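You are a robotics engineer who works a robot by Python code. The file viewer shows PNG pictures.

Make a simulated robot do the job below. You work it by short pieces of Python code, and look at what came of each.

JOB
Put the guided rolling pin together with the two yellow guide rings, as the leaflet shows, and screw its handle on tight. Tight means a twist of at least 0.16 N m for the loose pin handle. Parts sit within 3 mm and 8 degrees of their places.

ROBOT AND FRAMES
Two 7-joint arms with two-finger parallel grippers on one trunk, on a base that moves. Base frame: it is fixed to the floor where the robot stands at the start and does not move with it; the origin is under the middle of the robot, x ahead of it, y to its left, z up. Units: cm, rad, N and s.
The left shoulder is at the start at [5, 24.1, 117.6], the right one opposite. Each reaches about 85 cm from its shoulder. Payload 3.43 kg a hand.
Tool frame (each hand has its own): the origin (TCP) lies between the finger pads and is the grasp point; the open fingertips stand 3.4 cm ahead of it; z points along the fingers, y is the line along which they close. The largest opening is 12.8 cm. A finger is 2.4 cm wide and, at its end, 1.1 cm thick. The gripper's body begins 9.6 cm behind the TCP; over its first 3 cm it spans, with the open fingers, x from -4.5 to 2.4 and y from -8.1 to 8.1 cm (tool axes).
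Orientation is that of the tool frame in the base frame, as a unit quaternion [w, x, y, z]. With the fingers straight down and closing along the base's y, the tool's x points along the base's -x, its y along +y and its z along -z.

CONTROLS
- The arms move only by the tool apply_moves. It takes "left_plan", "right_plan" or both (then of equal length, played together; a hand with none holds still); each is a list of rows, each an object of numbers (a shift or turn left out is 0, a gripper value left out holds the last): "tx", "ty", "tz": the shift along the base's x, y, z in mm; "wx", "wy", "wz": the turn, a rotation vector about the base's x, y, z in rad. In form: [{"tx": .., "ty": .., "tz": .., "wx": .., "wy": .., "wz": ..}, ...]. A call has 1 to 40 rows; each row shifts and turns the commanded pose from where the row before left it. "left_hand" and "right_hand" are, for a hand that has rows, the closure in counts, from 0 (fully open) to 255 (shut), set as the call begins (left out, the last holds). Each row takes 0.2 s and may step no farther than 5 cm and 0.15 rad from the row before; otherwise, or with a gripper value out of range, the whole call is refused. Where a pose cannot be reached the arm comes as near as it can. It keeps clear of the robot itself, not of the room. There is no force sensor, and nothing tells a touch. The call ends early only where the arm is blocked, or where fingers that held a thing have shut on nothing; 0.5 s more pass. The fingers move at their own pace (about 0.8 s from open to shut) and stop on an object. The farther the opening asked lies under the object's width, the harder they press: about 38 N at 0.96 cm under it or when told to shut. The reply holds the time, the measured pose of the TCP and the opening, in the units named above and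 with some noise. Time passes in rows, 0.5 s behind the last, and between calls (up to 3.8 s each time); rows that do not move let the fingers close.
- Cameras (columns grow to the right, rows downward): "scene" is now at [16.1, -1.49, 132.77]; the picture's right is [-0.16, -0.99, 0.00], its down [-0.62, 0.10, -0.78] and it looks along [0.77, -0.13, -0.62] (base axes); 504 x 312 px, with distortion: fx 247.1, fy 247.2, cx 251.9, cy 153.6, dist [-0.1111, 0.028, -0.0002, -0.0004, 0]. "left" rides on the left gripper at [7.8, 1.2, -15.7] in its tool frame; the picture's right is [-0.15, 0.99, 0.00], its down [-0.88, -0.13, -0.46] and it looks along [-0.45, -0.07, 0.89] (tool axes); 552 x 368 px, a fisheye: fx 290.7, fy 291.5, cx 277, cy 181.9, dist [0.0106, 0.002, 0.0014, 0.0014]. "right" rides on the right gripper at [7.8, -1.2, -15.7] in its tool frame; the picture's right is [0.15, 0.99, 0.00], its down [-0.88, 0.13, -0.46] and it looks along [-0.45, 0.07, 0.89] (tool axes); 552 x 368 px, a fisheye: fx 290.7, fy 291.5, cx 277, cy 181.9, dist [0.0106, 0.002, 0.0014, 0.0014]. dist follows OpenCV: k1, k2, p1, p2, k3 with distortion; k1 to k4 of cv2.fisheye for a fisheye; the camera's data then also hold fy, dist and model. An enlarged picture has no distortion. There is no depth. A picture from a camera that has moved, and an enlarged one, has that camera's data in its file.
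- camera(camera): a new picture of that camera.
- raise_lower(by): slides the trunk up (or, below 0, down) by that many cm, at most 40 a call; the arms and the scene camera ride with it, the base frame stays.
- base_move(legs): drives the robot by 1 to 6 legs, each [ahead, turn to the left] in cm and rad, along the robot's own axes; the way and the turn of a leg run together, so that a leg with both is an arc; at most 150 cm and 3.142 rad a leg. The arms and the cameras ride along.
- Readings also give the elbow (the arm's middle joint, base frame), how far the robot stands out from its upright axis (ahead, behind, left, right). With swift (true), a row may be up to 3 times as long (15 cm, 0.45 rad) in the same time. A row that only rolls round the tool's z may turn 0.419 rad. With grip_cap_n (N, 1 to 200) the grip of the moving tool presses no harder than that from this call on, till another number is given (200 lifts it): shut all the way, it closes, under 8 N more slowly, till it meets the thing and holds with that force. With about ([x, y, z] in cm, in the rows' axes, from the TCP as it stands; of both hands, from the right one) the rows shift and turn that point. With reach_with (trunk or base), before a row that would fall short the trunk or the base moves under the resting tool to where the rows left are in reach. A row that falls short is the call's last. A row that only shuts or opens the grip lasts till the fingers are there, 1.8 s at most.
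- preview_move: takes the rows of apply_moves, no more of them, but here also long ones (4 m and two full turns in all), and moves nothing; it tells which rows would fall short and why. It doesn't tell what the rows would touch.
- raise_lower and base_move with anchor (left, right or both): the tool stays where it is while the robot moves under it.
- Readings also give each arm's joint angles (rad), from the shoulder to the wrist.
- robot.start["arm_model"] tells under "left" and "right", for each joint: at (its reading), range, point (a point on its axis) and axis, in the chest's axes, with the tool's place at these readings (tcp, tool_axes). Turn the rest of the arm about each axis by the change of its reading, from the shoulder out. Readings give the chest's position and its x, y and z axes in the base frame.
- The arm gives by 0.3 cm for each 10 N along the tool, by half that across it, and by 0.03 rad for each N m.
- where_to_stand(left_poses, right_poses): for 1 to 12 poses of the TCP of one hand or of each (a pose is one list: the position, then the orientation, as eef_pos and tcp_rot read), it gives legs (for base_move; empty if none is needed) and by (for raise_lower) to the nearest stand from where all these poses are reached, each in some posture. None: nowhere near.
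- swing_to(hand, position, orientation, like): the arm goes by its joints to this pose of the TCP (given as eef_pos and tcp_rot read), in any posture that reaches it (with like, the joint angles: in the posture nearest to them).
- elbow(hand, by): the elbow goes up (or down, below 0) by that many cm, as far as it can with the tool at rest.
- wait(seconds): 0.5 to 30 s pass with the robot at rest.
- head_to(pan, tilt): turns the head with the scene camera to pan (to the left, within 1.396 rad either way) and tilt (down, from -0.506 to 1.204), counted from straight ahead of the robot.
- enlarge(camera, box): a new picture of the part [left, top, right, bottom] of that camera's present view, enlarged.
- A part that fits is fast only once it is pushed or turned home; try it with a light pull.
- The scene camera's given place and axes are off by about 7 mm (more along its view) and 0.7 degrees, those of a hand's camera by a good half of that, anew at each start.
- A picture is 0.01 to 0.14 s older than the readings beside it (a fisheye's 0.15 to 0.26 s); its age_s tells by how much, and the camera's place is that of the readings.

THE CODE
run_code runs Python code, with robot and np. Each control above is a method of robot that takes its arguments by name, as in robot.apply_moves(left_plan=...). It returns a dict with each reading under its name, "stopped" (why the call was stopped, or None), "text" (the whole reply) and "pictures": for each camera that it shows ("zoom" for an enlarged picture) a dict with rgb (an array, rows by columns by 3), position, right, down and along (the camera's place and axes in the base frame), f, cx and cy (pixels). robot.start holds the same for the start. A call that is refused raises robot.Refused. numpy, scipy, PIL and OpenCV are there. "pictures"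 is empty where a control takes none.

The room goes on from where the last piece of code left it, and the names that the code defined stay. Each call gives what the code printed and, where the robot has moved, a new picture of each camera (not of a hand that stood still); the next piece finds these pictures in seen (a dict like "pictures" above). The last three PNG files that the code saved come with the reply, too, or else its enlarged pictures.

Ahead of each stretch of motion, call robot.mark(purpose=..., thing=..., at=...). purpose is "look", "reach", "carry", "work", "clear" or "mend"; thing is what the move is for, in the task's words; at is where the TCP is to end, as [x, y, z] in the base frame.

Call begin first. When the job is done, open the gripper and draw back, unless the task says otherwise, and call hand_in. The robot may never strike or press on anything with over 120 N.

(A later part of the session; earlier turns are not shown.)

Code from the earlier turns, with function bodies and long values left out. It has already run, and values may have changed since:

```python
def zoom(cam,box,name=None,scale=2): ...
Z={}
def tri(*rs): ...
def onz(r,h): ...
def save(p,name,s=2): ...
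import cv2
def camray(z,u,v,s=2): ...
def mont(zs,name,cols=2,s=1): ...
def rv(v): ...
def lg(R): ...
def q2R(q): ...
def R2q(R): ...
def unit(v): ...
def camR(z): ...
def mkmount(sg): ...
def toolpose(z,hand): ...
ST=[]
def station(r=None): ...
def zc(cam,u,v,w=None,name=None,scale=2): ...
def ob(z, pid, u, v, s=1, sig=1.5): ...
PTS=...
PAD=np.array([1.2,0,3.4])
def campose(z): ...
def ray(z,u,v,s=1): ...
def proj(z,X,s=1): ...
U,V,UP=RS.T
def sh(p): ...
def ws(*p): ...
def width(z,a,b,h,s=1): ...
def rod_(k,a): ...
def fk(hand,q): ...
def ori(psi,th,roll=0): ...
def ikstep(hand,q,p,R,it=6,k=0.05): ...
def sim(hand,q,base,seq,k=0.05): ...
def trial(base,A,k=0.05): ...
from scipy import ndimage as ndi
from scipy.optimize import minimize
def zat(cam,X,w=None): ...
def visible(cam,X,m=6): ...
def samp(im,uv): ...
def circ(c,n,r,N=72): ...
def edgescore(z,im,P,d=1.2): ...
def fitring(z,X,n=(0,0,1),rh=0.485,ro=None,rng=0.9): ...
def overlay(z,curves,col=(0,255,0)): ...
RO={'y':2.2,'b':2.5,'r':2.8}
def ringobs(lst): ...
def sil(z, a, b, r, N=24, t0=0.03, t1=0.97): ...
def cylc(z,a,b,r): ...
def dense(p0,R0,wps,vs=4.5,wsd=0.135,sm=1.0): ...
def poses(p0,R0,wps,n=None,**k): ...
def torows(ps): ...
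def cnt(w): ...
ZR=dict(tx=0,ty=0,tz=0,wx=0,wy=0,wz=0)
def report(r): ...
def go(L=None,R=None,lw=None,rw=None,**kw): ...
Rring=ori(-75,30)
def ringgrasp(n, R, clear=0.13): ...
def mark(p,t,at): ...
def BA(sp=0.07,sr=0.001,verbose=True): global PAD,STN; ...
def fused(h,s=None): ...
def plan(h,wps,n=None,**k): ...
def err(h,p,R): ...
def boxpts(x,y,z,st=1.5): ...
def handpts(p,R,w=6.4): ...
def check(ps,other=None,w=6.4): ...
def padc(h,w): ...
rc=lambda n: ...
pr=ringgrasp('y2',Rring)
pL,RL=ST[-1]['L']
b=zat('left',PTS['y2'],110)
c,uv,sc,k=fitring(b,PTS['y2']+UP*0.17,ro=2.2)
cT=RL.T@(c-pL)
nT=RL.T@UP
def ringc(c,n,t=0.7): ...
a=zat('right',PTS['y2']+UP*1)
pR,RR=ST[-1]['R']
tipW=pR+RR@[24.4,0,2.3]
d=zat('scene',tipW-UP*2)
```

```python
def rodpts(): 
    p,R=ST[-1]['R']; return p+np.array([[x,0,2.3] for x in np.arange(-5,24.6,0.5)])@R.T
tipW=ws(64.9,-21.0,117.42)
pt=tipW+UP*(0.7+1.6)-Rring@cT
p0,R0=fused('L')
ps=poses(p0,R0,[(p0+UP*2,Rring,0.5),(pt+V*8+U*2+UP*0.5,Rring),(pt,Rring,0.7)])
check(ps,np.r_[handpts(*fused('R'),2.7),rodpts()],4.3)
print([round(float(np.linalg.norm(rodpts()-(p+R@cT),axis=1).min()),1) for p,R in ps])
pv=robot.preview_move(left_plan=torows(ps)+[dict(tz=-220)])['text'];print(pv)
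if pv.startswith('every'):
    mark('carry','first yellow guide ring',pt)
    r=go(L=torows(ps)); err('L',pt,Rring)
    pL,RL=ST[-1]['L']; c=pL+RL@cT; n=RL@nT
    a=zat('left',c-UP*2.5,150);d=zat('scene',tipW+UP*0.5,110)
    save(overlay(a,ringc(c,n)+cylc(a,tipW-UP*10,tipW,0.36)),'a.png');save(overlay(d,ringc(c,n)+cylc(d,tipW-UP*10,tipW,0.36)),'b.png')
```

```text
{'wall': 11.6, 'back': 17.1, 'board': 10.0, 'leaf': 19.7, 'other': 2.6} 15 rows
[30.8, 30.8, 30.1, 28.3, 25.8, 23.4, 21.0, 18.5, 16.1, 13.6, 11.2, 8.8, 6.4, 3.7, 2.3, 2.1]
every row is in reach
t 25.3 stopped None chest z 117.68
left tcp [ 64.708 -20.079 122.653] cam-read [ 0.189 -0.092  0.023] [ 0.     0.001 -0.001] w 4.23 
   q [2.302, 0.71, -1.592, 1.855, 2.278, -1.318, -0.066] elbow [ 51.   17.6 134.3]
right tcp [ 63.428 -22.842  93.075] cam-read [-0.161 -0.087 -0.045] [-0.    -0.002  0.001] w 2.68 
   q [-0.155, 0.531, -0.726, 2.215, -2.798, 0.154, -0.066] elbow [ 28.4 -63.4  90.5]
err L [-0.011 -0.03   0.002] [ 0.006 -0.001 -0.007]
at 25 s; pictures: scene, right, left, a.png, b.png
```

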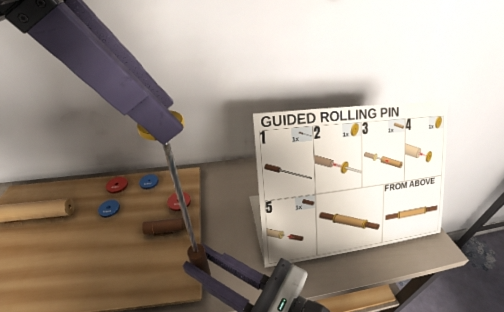

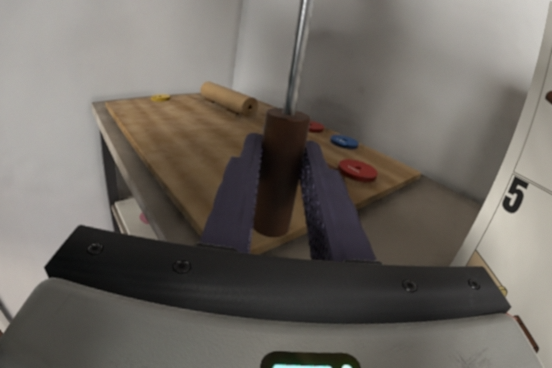

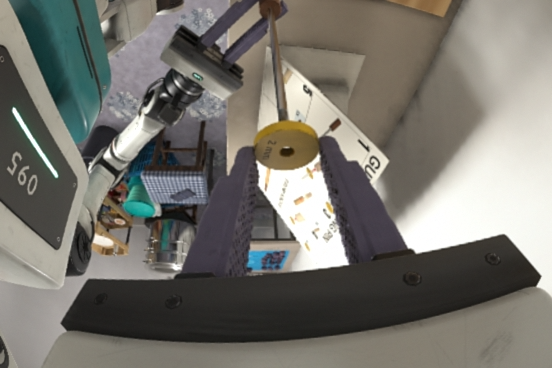

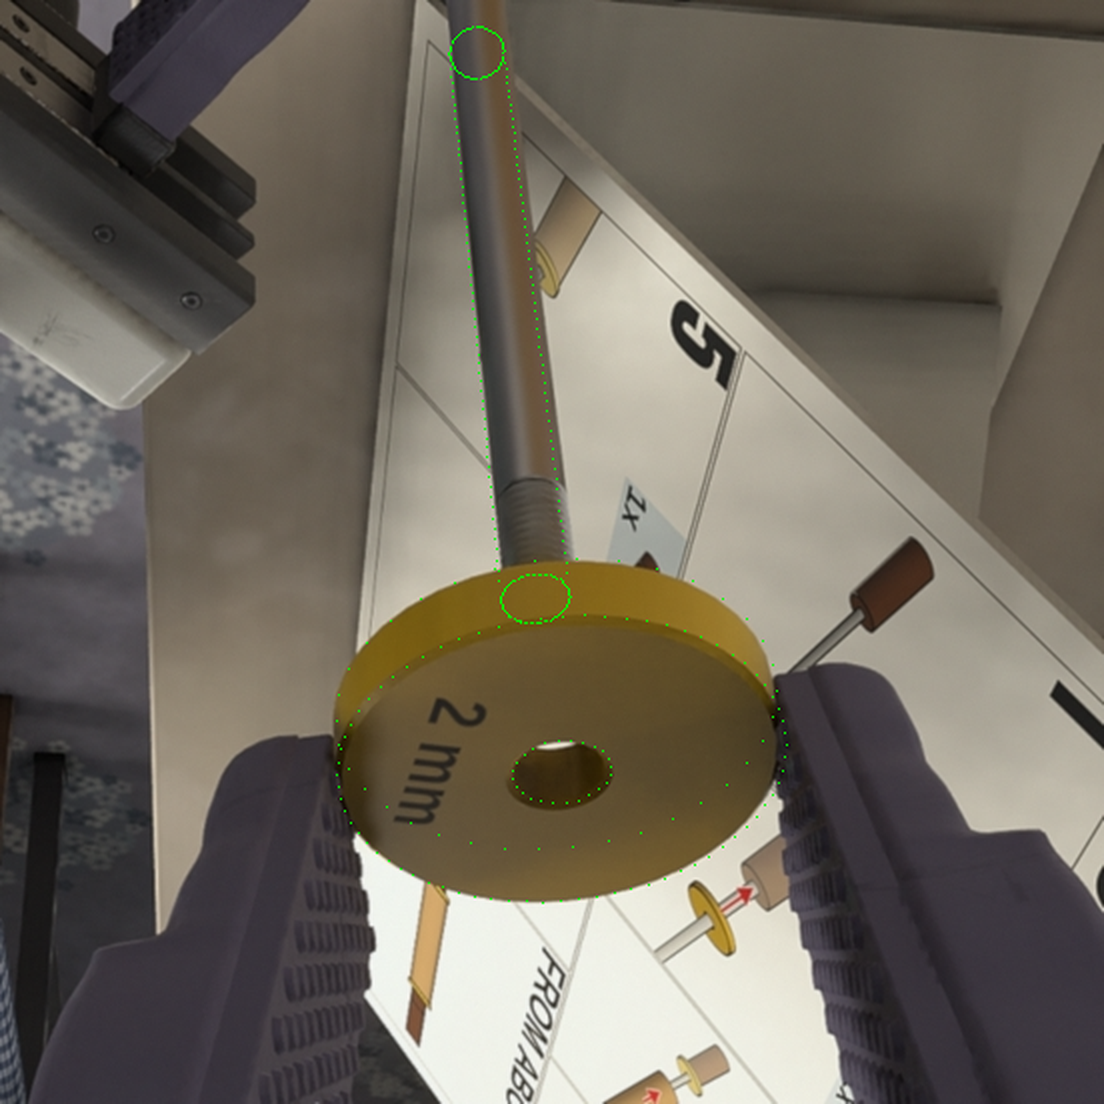

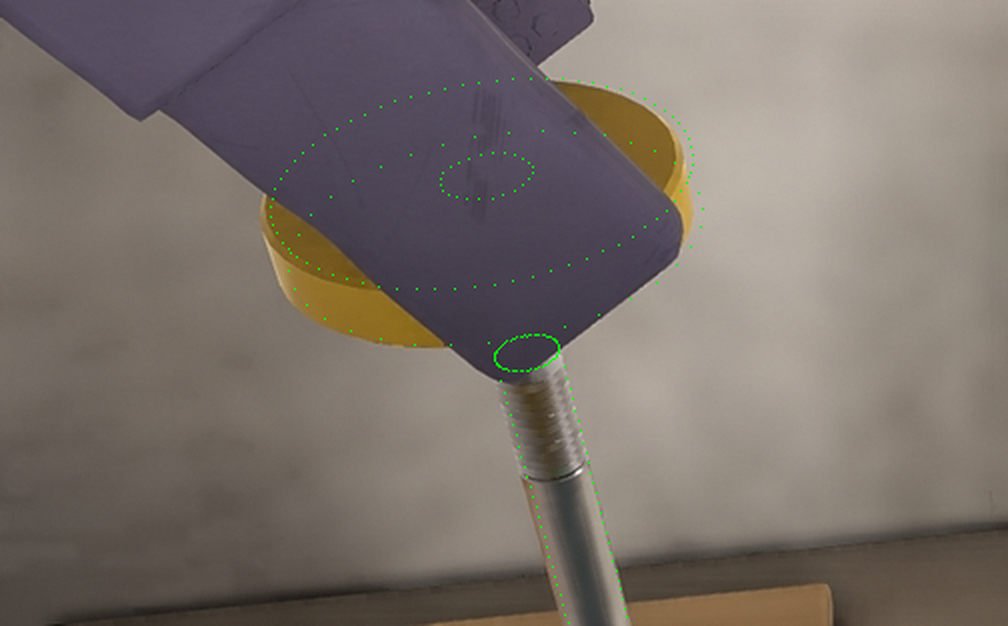

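```python
def linescore(z,im,P,d=1.2):
    uv=proj(z,P); t=unit(uv[-1]-uv[0]); n=np.array([t[1],-t[0]]); H,W=im.shape[:2]
    ok=(uv[:,0]>2)&(uv[:,0]<W-3)&(uv[:,1]>2)&(uv[:,1]<H-3)
    if ok.sum()<3: return 0
    uv=uv[ok]; return np.sqrt(np.linalg.norm(samp(im,uv+d*n)-samp(im,uv-d*n),axis=1)+1).mean()
def fitcyl(z,a,b,r,rng=0.45,N=60):
    im=ndi.gaussian_filter(z['rgb'].astype(float),(0.8,0.8,0)); p,_=campose(z); n=unit(np.cross(b-a,p-a))
    f=lambda x:-sum(linescore(z,im,P) for P in sil(z,a+n*x[0],b+n*x[1],r+x[2],N,0,1))+(x[2]/(0.12*r**.5))**2*0.3
    best=min((f((i+j,i-j,k)),i+j,i-j,k) for i in np.arange(-rng,rng+.01,0.025) for j in np.arange(-0.075,0.08,0.025) for k in (0,))
    x0=np.array(best[1:],float); sol=minimize(f,x0,method='Nelder-Mead',options=dict(initial_simplex=np.r_[[x0],x0+np.eye(3)*0.02],xatol=1e-3))
    x=sol.x; print('  cyl',z['cam'],'off',x[:2],'r',round(r+x[2],3),'score',round(-sol.fun,1))
    return a+n*x[0],b+n*x[1],r+x[2]
def plane(z,a,b):
    p,_=campose(z); return unit(np.cross(b-a,p-a)),p
def fitring_col(z,c,n):
    # yellow outline of the ring against anything else, shifted across the view
    rgb=z['rgb'].astype(float); y=((rgb[...,0]+rgb[...,1])/2-rgb[...,2])/(rgb.sum(2)/3+10); im=ndi.gaussian_filter(np.clip(y,0.15,0.6),0.8)[...,None].repeat(3,2)
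    p,_=campose(z); e1=unit(np.cross(n,p-c)); e2=unit(np.cross(p-c,e1))
    def outline(x):
        cc=c+e1*x[0]+e2*x[1]; k=1+x[2]
        P=np.r_[circ(cc,n,2.14*k,120),circ(cc-n*0.06,n,2.2*k,120),circ(cc-n*0.64,n,2.2*k,120),circ(cc-n*.7,n,2.14*k,120)]; uv=proj(z,P)
        return uv[cv2.convexHull(uv.astype(np.float32),returnPoints=False)[:,0]]
    def f(x):
        uv=outline(x); L=np.r_[0,np.cumsum(np.linalg.norm(np.diff(np.r_[uv,uv[:1]],axis=0),axis=1))]; t=np.linspace(0,L[-1],300,endpoint=False)
        uv=np.stack([np.interp(t,L,np.r_[uv[:,j],uv[0,j]]) for j in range(2)],1)
        tt=np.roll(uv,-1,0)-np.roll(uv,1,0); nn=tt[:,::-1]*[1,-1]/np.linalg.norm(tt,axis=1)[:,None]; nn*=np.sign(((uv-uv.mean(0))*nn).sum(1))[:,None]
        return -np.clip(samp(im,uv-1.5*nn)[:,0]-samp(im,uv+1.5*nn)[:,0],0,1).mean()
    best=min((f((i,j,0)),i,j) for i in np.arange(-.4,.41,.05) for j in np.arange(-.4,.41,.05)); x0=np.array([best[1],best[2],0])
    sol=minimize(f,x0,method='Nelder-Mead',options=dict(initial_simplex=np.r_[[x0],x0+np.diag([.03,.03,.01])],xatol=1e-3,fatol=1e-5)); x=sol.x
    print('  ring',z['cam'],x,round(-sol.fun,3)); return c+e1*x[0]+e2*x[1]
def solve2(items):
    # items: (plane normal, signed distance of the hole from the rod's plane) -> shift, rod direction
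    d=unit(np.cross(items[0][0],items[1][0])); d*=np.sign(d[2])
    return np.linalg.solve(np.array([items[0][0],items[1][0],d]),[-items[0][1],-items[1][1],0]),d
a=zat('left',c-UP*3.2,170); d=zat('scene',tipW-UP*1.5,150)
items=[];vis=[]
for z in (a,d):
    A,B,rr=fitcyl(z,tipW-UP*9,tipW-UP*1.7,0.39); N_,p=plane(z,A,B)
    cc=fitring_col(z,c,n); items.append((N_,(cc-n*0.7-p)@N_)); print(z['cam'],sh(N_),items[-1][1])
    vis.append(overlay(z,ringc(cc,n)+cylc(z,A,B,rr)))
cc2=fitring(a,c,n,rh=0.52,ro=2.2,rng=0.3); print('alt',(cc2[0]-n*0.7-campose(a)[0])@items[0][0])
dl,dr=solve2(items); print('shift',sh(dl),'rod dir',sh(dr),'ring n',sh(n),'right x',sh(ST[-1]['R'][1][:,0]))
mont(vis,'a.png',s=1.5)
```

```text
cyl left off [-0.051 -0.064] r 0.393 score 18.2
  ring left [ 0.032 -0.011  0.005] 0.277
left [-0.974 -0.226  0.002] 0.023548582521843178
  cyl scene off [-0.014 -0.047] r 0.392 score 13.7
  ring scene [-0.113 -0.007  0.006] 0.147
scene [ 0.247 -0.969  0.004] 0.0012682581962837596
alt 0.02196246680435198
shift [ 0.023  0.007 -0.   ] rod dir [0.001 0.005 1.   ] ring n [-0.001 -0.01   1.   ] right x [-0.002 -0.     1.   ]
at 25 s; pictures: a.png
```

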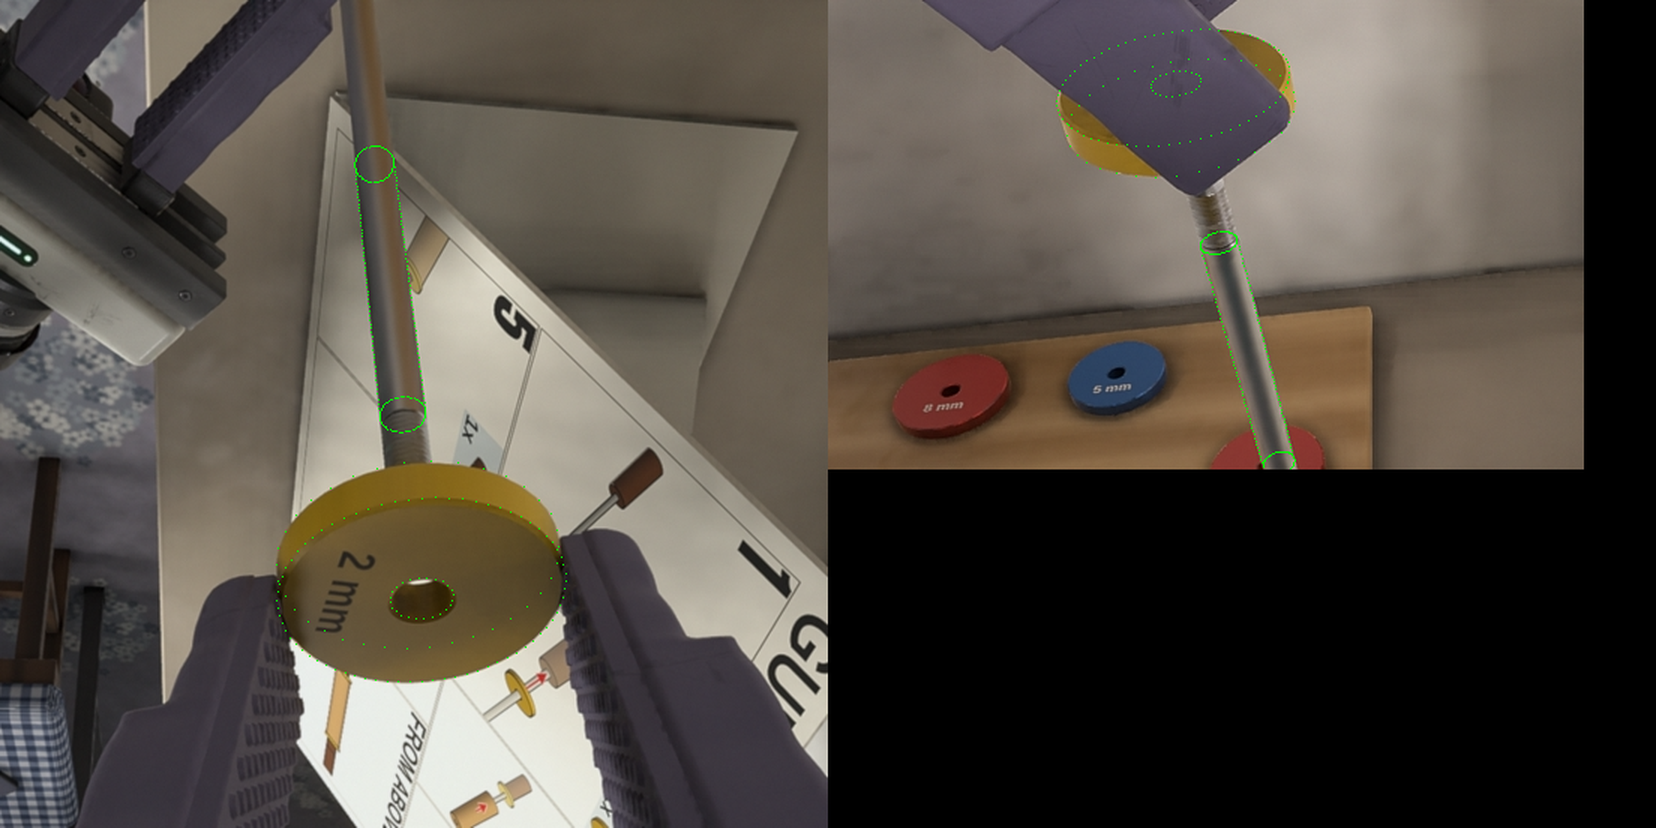

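```python
def rel(h,wps,**k):
    p,R=fused(h); return torows(poses(p,R,[(p+np.array(w[0]),rv(w[1])@R if w[1] is not None else R)+tuple(w[2:]) for w in wps],**k))
mark('carry','first yellow guide ring',fused('L')[0]-UP*22.6)
r=go(L=rel('L',[(dl-UP*0.8,None),(dl-UP*2.6,None,0.6)],vs=0.8,sm=0.5))
pL,RL=ST[-1]['L']; c=pL+RL@cT; n=RL@nT
a=zat('left',c-UP*1,130);d=zat('scene',c-UP*1,110)
mont([overlay(a,ringc(c,n)),overlay(d,ringc(c,n))],'a.png',s=1.5)
```

```text
t 26.8 stopped None chest z 117.68
left tcp [ 64.631 -20.149 120.161] cam-read [-0.111 -0.094  0.011] [-0.001  0.    -0.001] w 4.23 
   q [2.262, 0.735, -1.607, 1.923, 2.231, -1.267, -0.049] elbow [ 51.1  18.4 132.9]
right tcp [ 63.429 -22.842  93.085] cam-read [-0.141 -0.118 -0.005] [-0.001 -0.001  0.001] w 2.68 
   q [-0.155, 0.531, -0.726, 2.215, -2.798, 0.154, -0.066] elbow [ 28.4 -63.4  90.5]
at 27 s; pictures: scene, right, left, a.png
```

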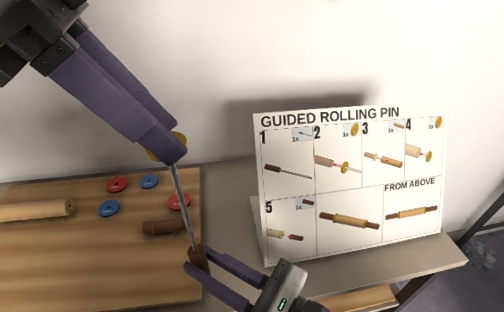

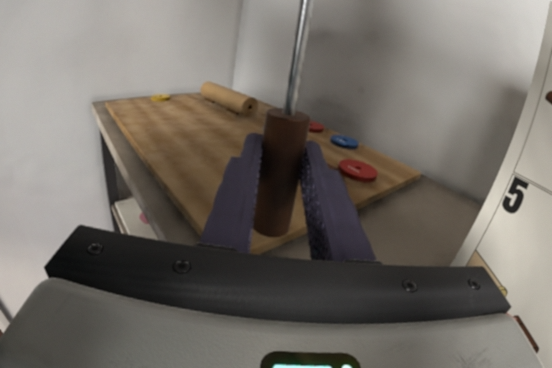

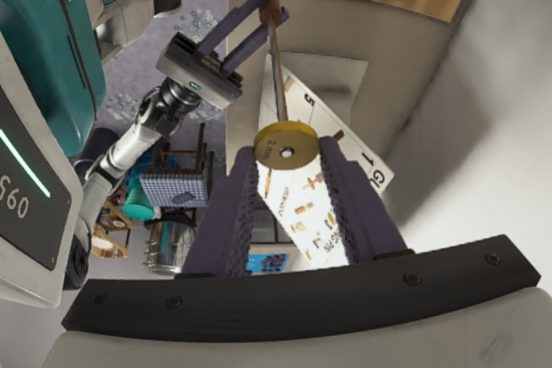

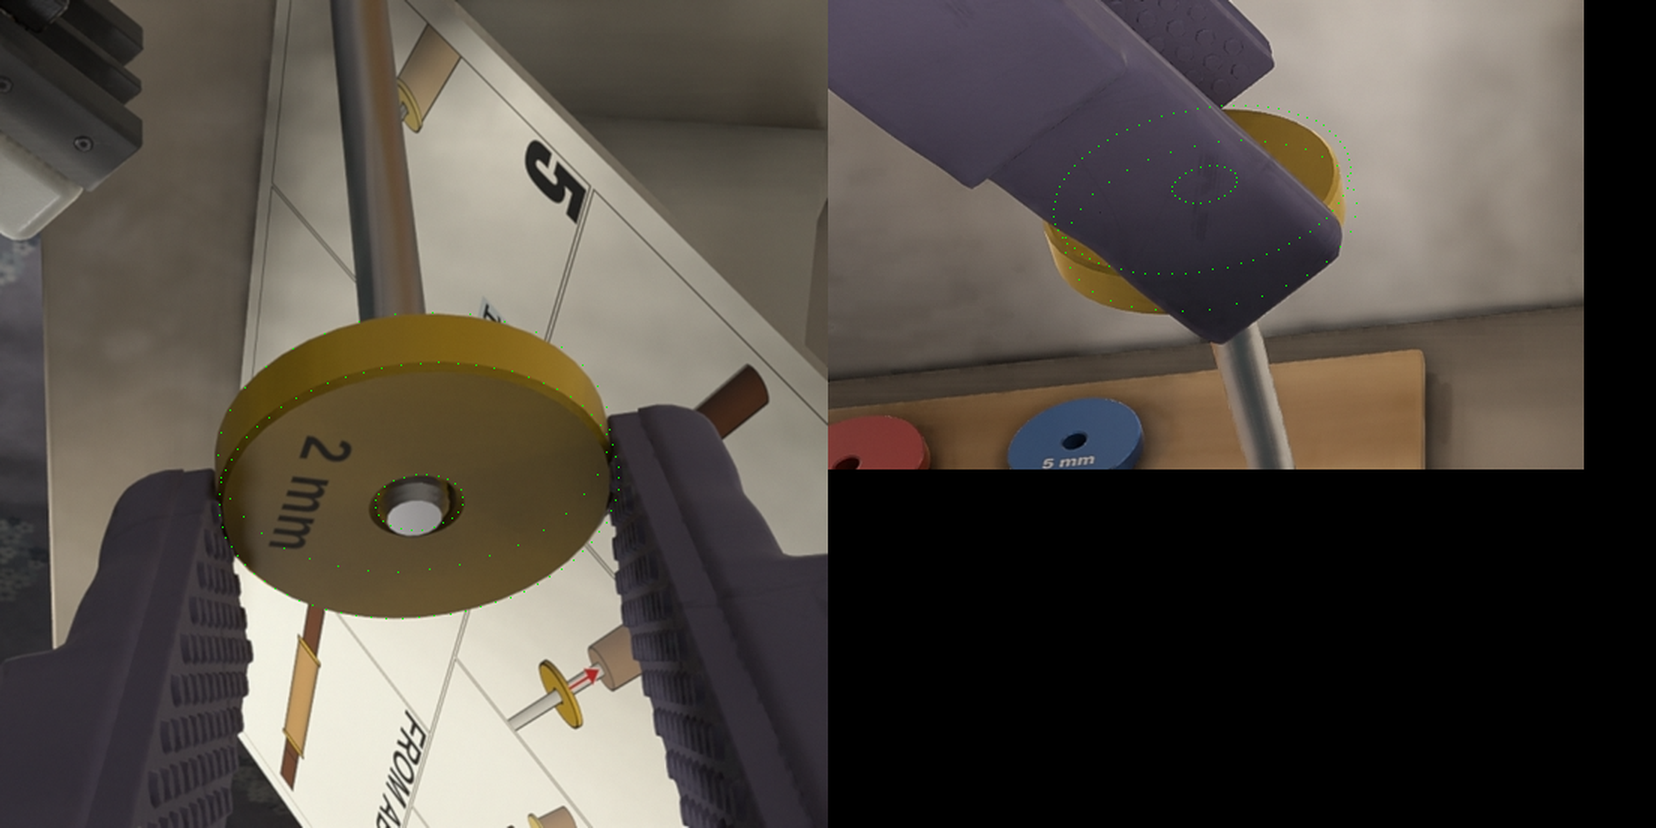

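```python
dr=ws(0.001,0.004,1)
p0,R0=fused('L'); ps=poses(p0,R0,[(p0-dr*19.8,R0)],vs=2.0)
check(ps,np.r_[handpts(*fused('R'),2.7)],6.4); check(ps,rodpts(),12)
r=go(L=torows(ps)); err('L',*ps[-1])
pL,RL=ST[-1]['L']; c=pL+RL@cT; n=RL@nT
a=zat('left',c-UP*1,130);d=zat('right',c-UP*1,130)
mont([overlay(a,ringc(c,n)),overlay(d,ringc(c,n))],'a.png',s=1.5)
```

```text
{'wall': 40.5, 'back': 27.7, 'board': 21.5, 'leaf': 11.8, 'other': 2.5} 12 rows
{'wall': 40.5, 'back': 27.7, 'board': 21.5, 'leaf': 11.8, 'other': 1.8} 12 rows
t 29.5 stopped None chest z 117.43
left tcp [ 64.569 -20.207 100.295] cam-read [ 0.046 -0.007  0.075] [ 0.002 -0.     0.   ] w 4.22 
   q [1.988, 0.784, -1.911, 2.22, 1.737, -0.852, 0.087] elbow [ 54.1  19.8 126.4]
right tcp [ 63.429 -22.842  93.096] cam-read [-0.15  -0.128 -0.004] [-0.001  0.001 -0.002] w 2.68 
   q [-0.155, 0.531, -0.726, 2.218, -2.798, 0.157, -0.065] elbow [ 28.  -63.3  89.9]
err L [-0.11  -0.038 -0.098] [ 0.001 -0.002 -0.001]
at 30 s; pictures: scene, right, left, a.png
```

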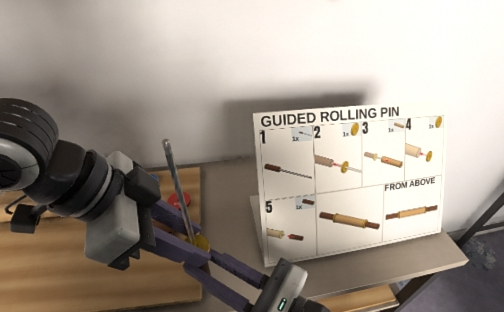

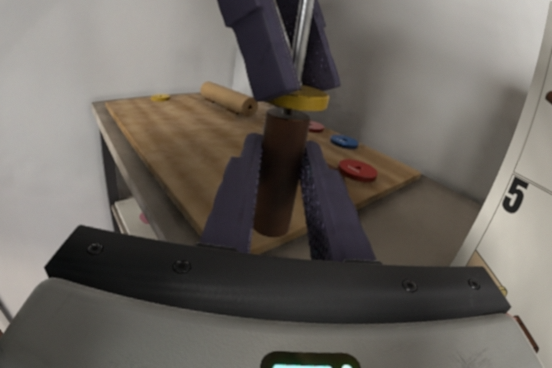

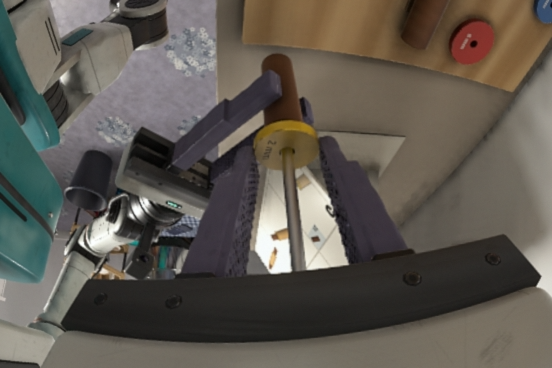

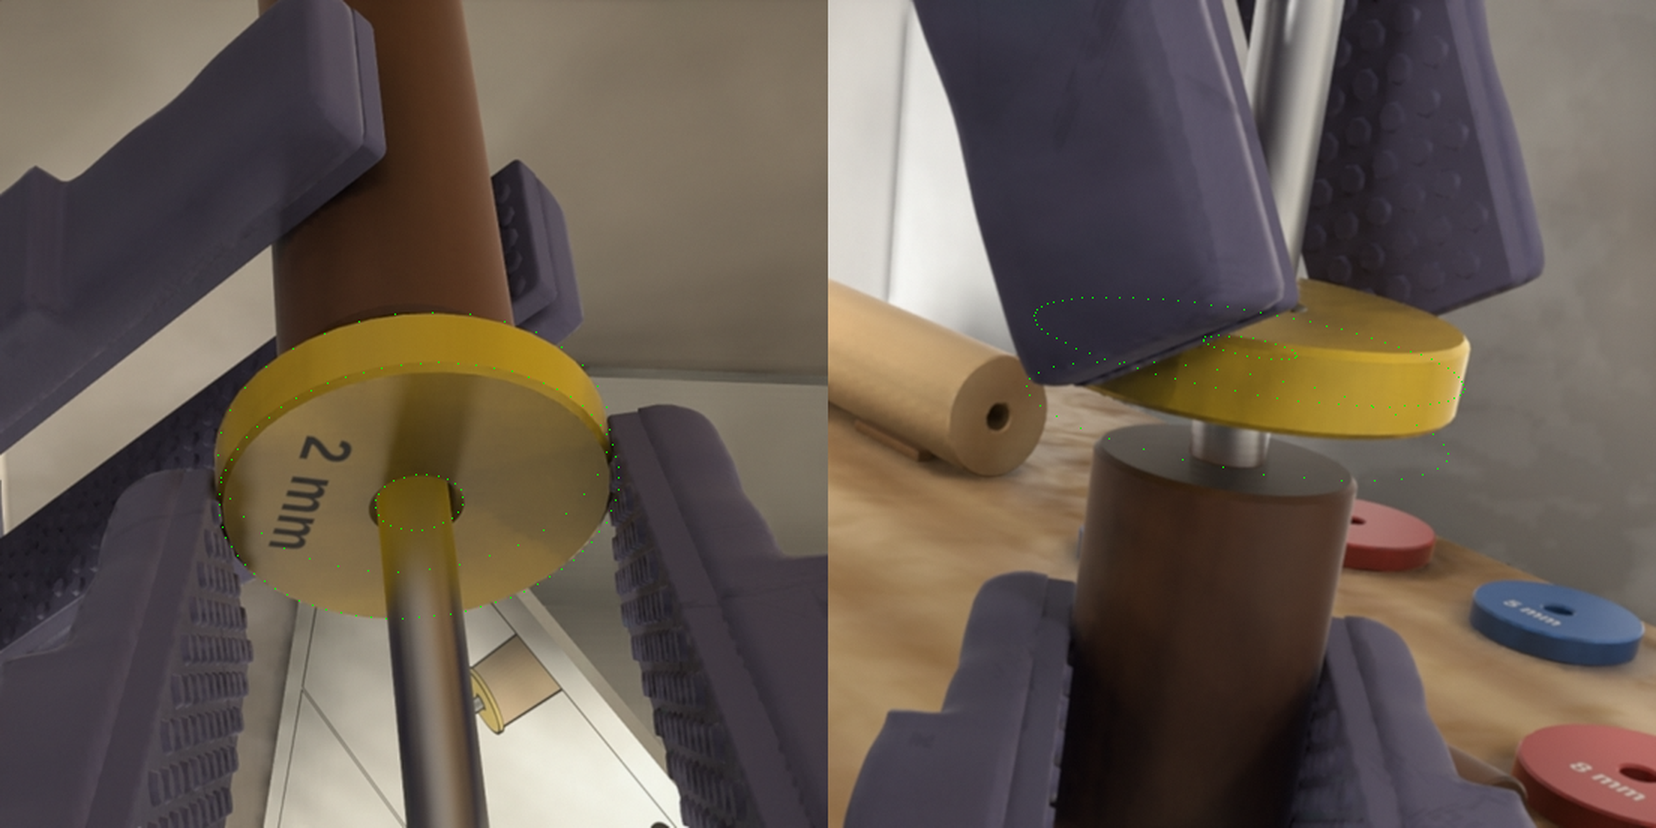

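```python
r=go(L=rel('L',[(-dr*0.58,None)],vs=0.6,sm=0.5))
Rb=ori(-90,0); pb=PTS['barR']+V*11.5+UP*2.2
p0,R0=fused('L'); hd=unit([R0[0,2],R0[1,2],0])
mark('clear','first yellow guide ring',p0)
r=go(L=[ZR],lw=6.6)
mark('reach','rolling pin barrel',pb)
p0,R0=fused('L')
ps=poses(p0,R0,[(p0-hd*6+UP*1.5,R0),(pb+UP*9-V*3-U*1.5,Rb),(pb+UP*5.5,Rb)])
check(ps,np.r_[handpts(*fused('R'),2.7),rodpts()],6.6)
pv=robot.preview_move(left_plan=torows(ps)+[dict(tz=-55)])['text'];print(pv)
if pv.startswith('every'):
    r=go(L=torows(ps)); err('L',*ps[-1])
    a=zat('left',PTS['barR']+V*11,230);d=zat('right',ws(64.9,-21,96.5),130)
    mont([overlay(a,cylc(a,PTS['barR'],PTS['barR']+V*18,2)),d],'a.png',s=1.5)
```

```text
t 30.3 stopped None chest z 117.43
left tcp [ 64.688 -20.186  99.737] cam-read [ 0.057 -0.042  0.037] [-0.    -0.001  0.001] w 4.22 
   q [1.976, 0.784, -1.918, 2.224, 1.717, -0.841, 0.093] elbow [ 54.   19.8 126.1]
right tcp [ 63.492 -22.723  92.857] cam-read [ 0.106  0.046 -0.143] [-0.     0.002 -0.001] w 2.68 
   q [-0.155, 0.531, -0.726, 2.217, -2.798, 0.157, -0.065] elbow [ 28.  -63.3  89.9]
t 31.0 stopped None chest z 117.43
left tcp [ 64.694 -20.255  99.631] cam-read [ 0.148 -0.27   0.031] [-0.     0.001 -0.002] w 6.63 
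   q [1.972, 0.784, -1.92, 2.224, 1.714, -0.84, 0.094] elbow [ 54.2  19.6 126.2]
right tcp [ 63.428 -22.759  93.038] cam-read [-0.034 -0.027 -0.062] [ 0.001 -0.001  0.001] w 2.68 
   q [-0.155, 0.531, -0.724, 2.218, -2.798, 0.157, -0.065] elbow [ 28.  -63.3  89.9]
{'wall': 7.6, 'back': 6.2, 'board': 19.3, 'leaf': 11.7, 'other': 1.8} 14 rows
every row is in reach
t 34.3 stopped None chest z 117.48
left tcp [85.28  22.058 95.132] cam-read [-0.097 -0.149  0.112] [ 0.002 -0.001  0.002] w 6.63 
   q [1.775, 0.791, -2.016, 0.808, 1.883, -1.456, -1.585] elbow [ 55.4  20.2 121.2]
right tcp [ 63.411 -22.766  92.991] cam-read [-0.042 -0.03  -0.069] [ 0.001  0.002 -0.001] w 2.68 
   q [-0.155, 0.531, -0.726, 2.217, -2.798, 0.155, -0.065] elbow [ 28.5 -63.3  90.3]
err L [0.017 0.002 0.043] [-0.001 -0.001  0.001]
at 34 s; pictures: scene, right, left, a.png
```

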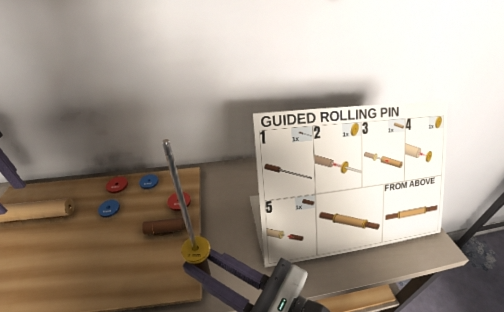

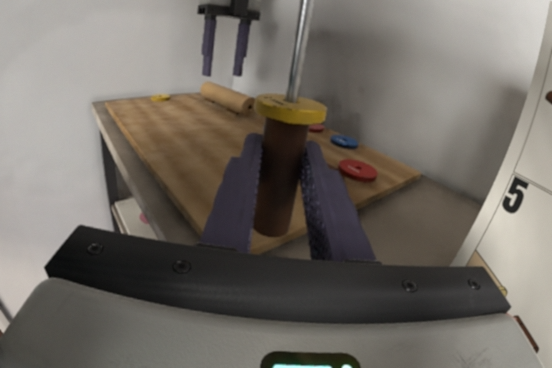

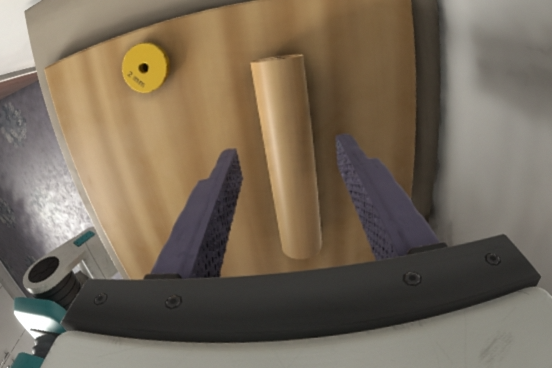

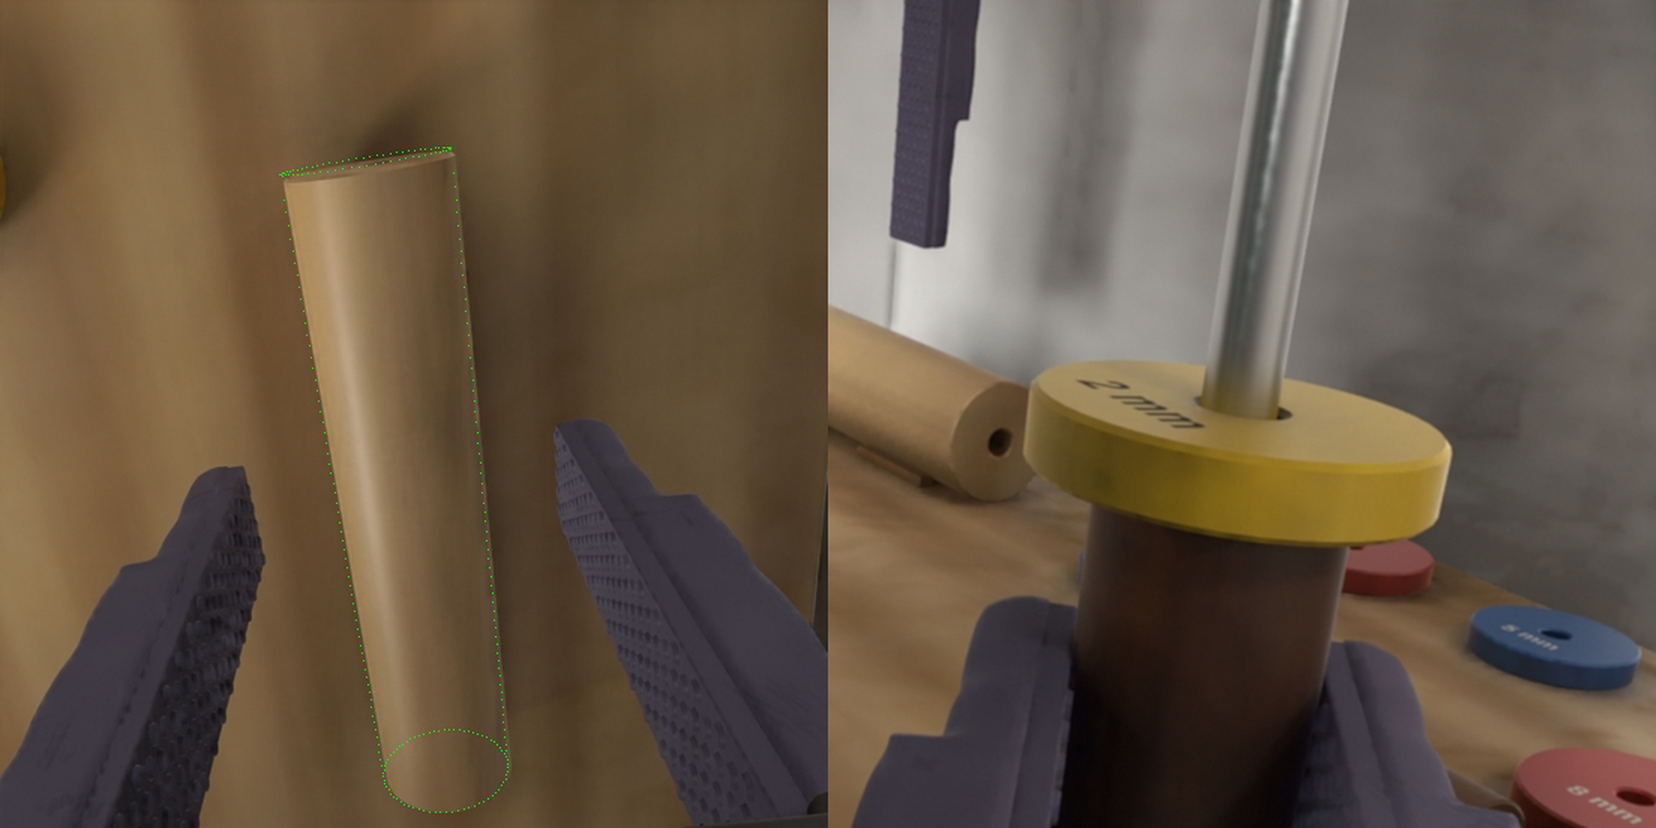

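```python
oo,vis=ringobs([('left','y1')])
A,B,rr=fitcyl(a,PTS['barR']+V*1,PTS['barR']+V*17,2.0); print(sh(A),sh(B))
pb=pb+U*0.05
mark('reach','rolling pin barrel',pb)
r=go(L=plan('L',[(pb,Rb)],vs=2.5)); err('L',pb,Rb)
r=go(L=[ZR],lw=0)
pL,RL=ST[-1]['L']
bT=np.array([6.5,0,2.2]); bA=pL+RL@bT; bB=pL+RL@(bT-[18,0,0])
a=zat('left',pL+RL@[2,0,2.2],250);d=zat('right',PTS['barR']+V*8)
mont([overlay(a,cylc(a,bA,bB,2)),overlay(d,cylc(d,bA,bB,2))],'a.png',s=1.5)
```

```text
left y1 [ 0.029 -0.094  0.   ] 13.39 0.001
  cyl left off [0.105 0.068] r 2.012 score 14.5
[85.4   11.638 87.331] [85.363 27.638 87.332]
t 35.7 stopped None chest z 117.48
left tcp [85.299 22.152 89.575] cam-read [-0.048 -0.101  0.225] [ 0.     0.001 -0.001] w 6.63 
   q [1.656, 0.784, -1.99, 0.791, 1.871, -1.361, -1.588] elbow [ 55.8  19.5 118.9]
right tcp [ 63.419 -22.755  92.99 ] cam-read [-0.032 -0.02  -0.07 ] [0.    0.002 0.   ] w 2.68 
   q [-0.155, 0.531, -0.726, 2.217, -2.798, 0.155, -0.065] elbow [ 28.5 -63.3  90.3]
err L [-0.033  0.068 -0.07 ] [ 0.    -0.002  0.002]
t 36.9 stopped None chest z 117.48
left tcp [85.301 22.15  89.536] cam-read [-0.047 -0.093  0.226] [ 0.     0.001 -0.   ] w 3.89 
   q [1.655, 0.784, -1.988, 0.791, 1.871, -1.36, -1.588] elbow [ 55.8  19.7 118.9]
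right tcp [ 63.421 -22.765  92.989] cam-read [-0.032 -0.031 -0.061] [-0.     0.002  0.   ] w 2.68 
   q [-0.155, 0.531, -0.726, 2.217, -2.798, 0.155, -0.065] elbow [ 28.5 -63.3  90.3]
at 37 s; pictures: scene, left, a.png
```

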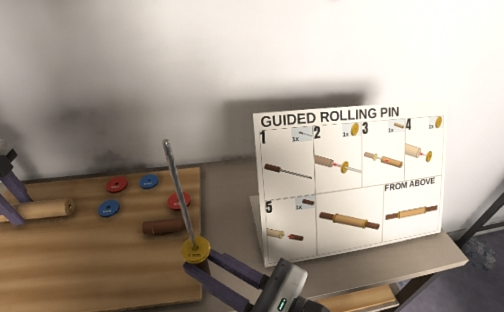

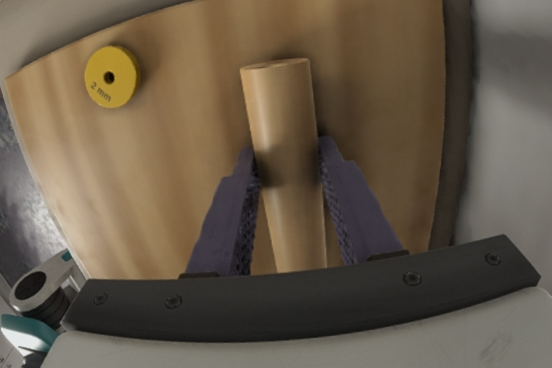

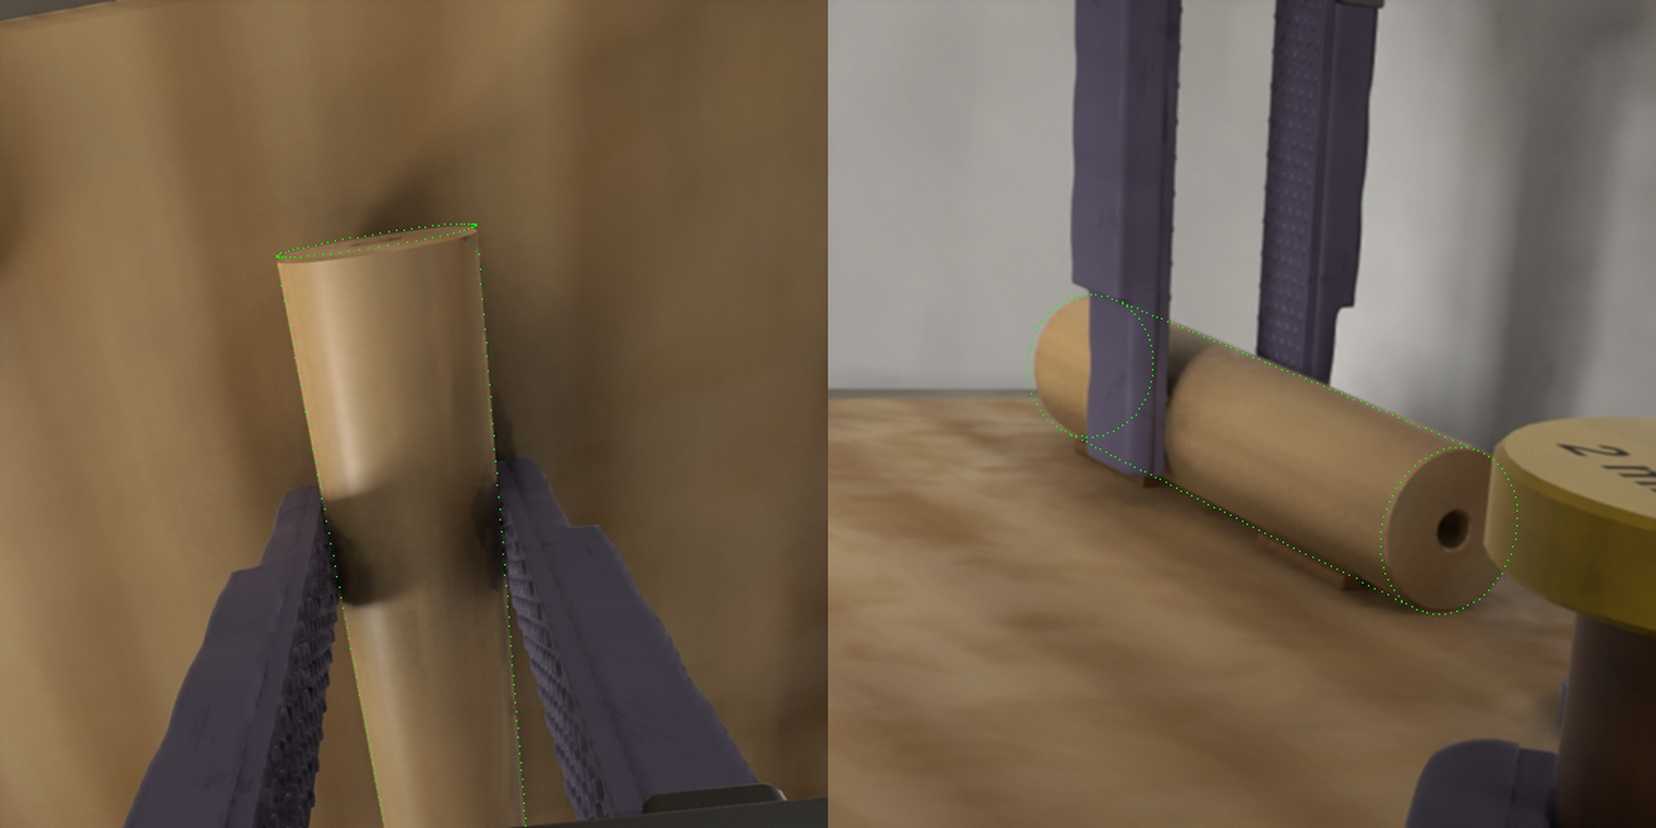

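```python
bT=np.array([6.45,0,2.2])
Rv=ori(-88,90); tipW=ws(64.95,-20.97,117.45)
pt=tipW+UP*1.9-Rv@bT
p0,R0=fused('L')
ps=poses(p0,R0,[(p0+UP*3,R0,0.6),(pt+V*7+U*2+UP*0.5,ori(-88,80)),(pt,Rv,0.7)])
check(ps,np.r_[handpts(*fused('R'),2.7),rodpts()],4.0)
print([round(float(np.linalg.norm(rodpts()-(p+R@bT),axis=1).min()),1) for p,R in ps]); print([round(float((p+R@bT)[2]),1) for p,R in ps])
pv=robot.preview_move(left_plan=torows(ps)+[dict(tz=-225)])['text'];print(pv)
if pv.startswith('every'):
    mark('carry','rolling pin barrel',pt)
    r=go(L=torows(ps)); err('L',pt,Rv)
    def cylalign(bT,Lc,rad,rodlen=6,lo=1.7):
        pL,RL=ST[-1]['L']; bA=pL+RL@bT; n=-RL[:,0]
        items=[];vis=[];bp=[]
        for cam in ('left','scene'):
            z=zat(cam,bA+n*(0.5 if cam=='left' else -0.5),130 if cam=='left' else 150)
            z2=zat(cam,bA+n*(3 if cam=='left' else Lc*0.45),200 if cam=='left' else Lc*17)
            A,B,rr=fitcyl(z,tipW-UP*(1.7 if cam=='left' else lo+1),tipW-UP*0.25,0.385); N_,p=plane(z,(A+B)/2,(A+B)/2+dr)
            C,D,r2=fitcyl(z,bA+n*0.3,bA+n*3.0,rad); items.append((N_,(C-p)@N_)); print(cam,sh(N_),items[-1][1])
            vis+=[overlay(z,cylc(z,A,B,rr)+cylc(z,C,D,r2)),overlay(z2,cylc(z2,bA,bA+n*Lc,rad))]; bp.append(z2)
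        dl,_=solve2(items); print('shift',sh(dl),'part n',sh(n)); mont(vis,'a.png',s=1.5); return dl,bp
    dl,bp=cylalign(bT,18,2.0)
```

```text
{'wall': 7.5, 'back': 6.2, 'board': 13.7, 'leaf': 22.3, 'other': 7.3} 17 rows
[53.7, 53.7, 53.0, 50.6, 46.9, 43.1, 39.3, 35.4, 31.4, 27.4, 23.3, 19.2, 15.1, 11.1, 7.4, 4.1, 2.1, 1.9]
[87.2, 87.9, 89.7, 92.1, 94.3, 96.6, 98.9, 101.3, 103.8, 106.4, 109.0, 111.8, 114.7, 117.5, 119.2, 119.4, 119.4, 119.4]
every row is in reach
t 40.6 stopped None chest z 117.48
left tcp [ 64.833 -18.874 125.902] cam-read [-0.161  0.009 -0.088] [-0.001  0.    -0.001] w 3.89 
   q [1.473, 1.176, -1.157, 2.119, 2.852, -0.63, -1.054] elbow [ 46.2  27.3 116.9]
right tcp [ 63.439 -22.75   93.002] cam-read [-0.031 -0.02  -0.068] [0.001 0.    0.001] w 2.68 
   q [-0.155, 0.529, -0.724, 2.22, -2.794, 0.161, -0.068] elbow [ 28.3 -63.1  90.1]
err L [ 0.04  -0.09   0.146] [-0.     0.003 -0.004]
  cyl left off [0.315 0.313] r 0.328 score 11.7
  cyl left off [0.006 0.006] r 1.986 score 15.7
left [-1.     0.011  0.001] -0.23904596848078788
  cyl scene off [-0.024 -0.008] r 0.371 score 12.0
  cyl scene off [0.007 0.008] r 1.961 score 12.6
scene [ 0.246 -0.969  0.004] 0.1240492769132818
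shift [-0.238  0.068 -0.   ] part n [0.003 0.001 1.   ]
at 41 s; pictures: scene, right, left, a.png
```

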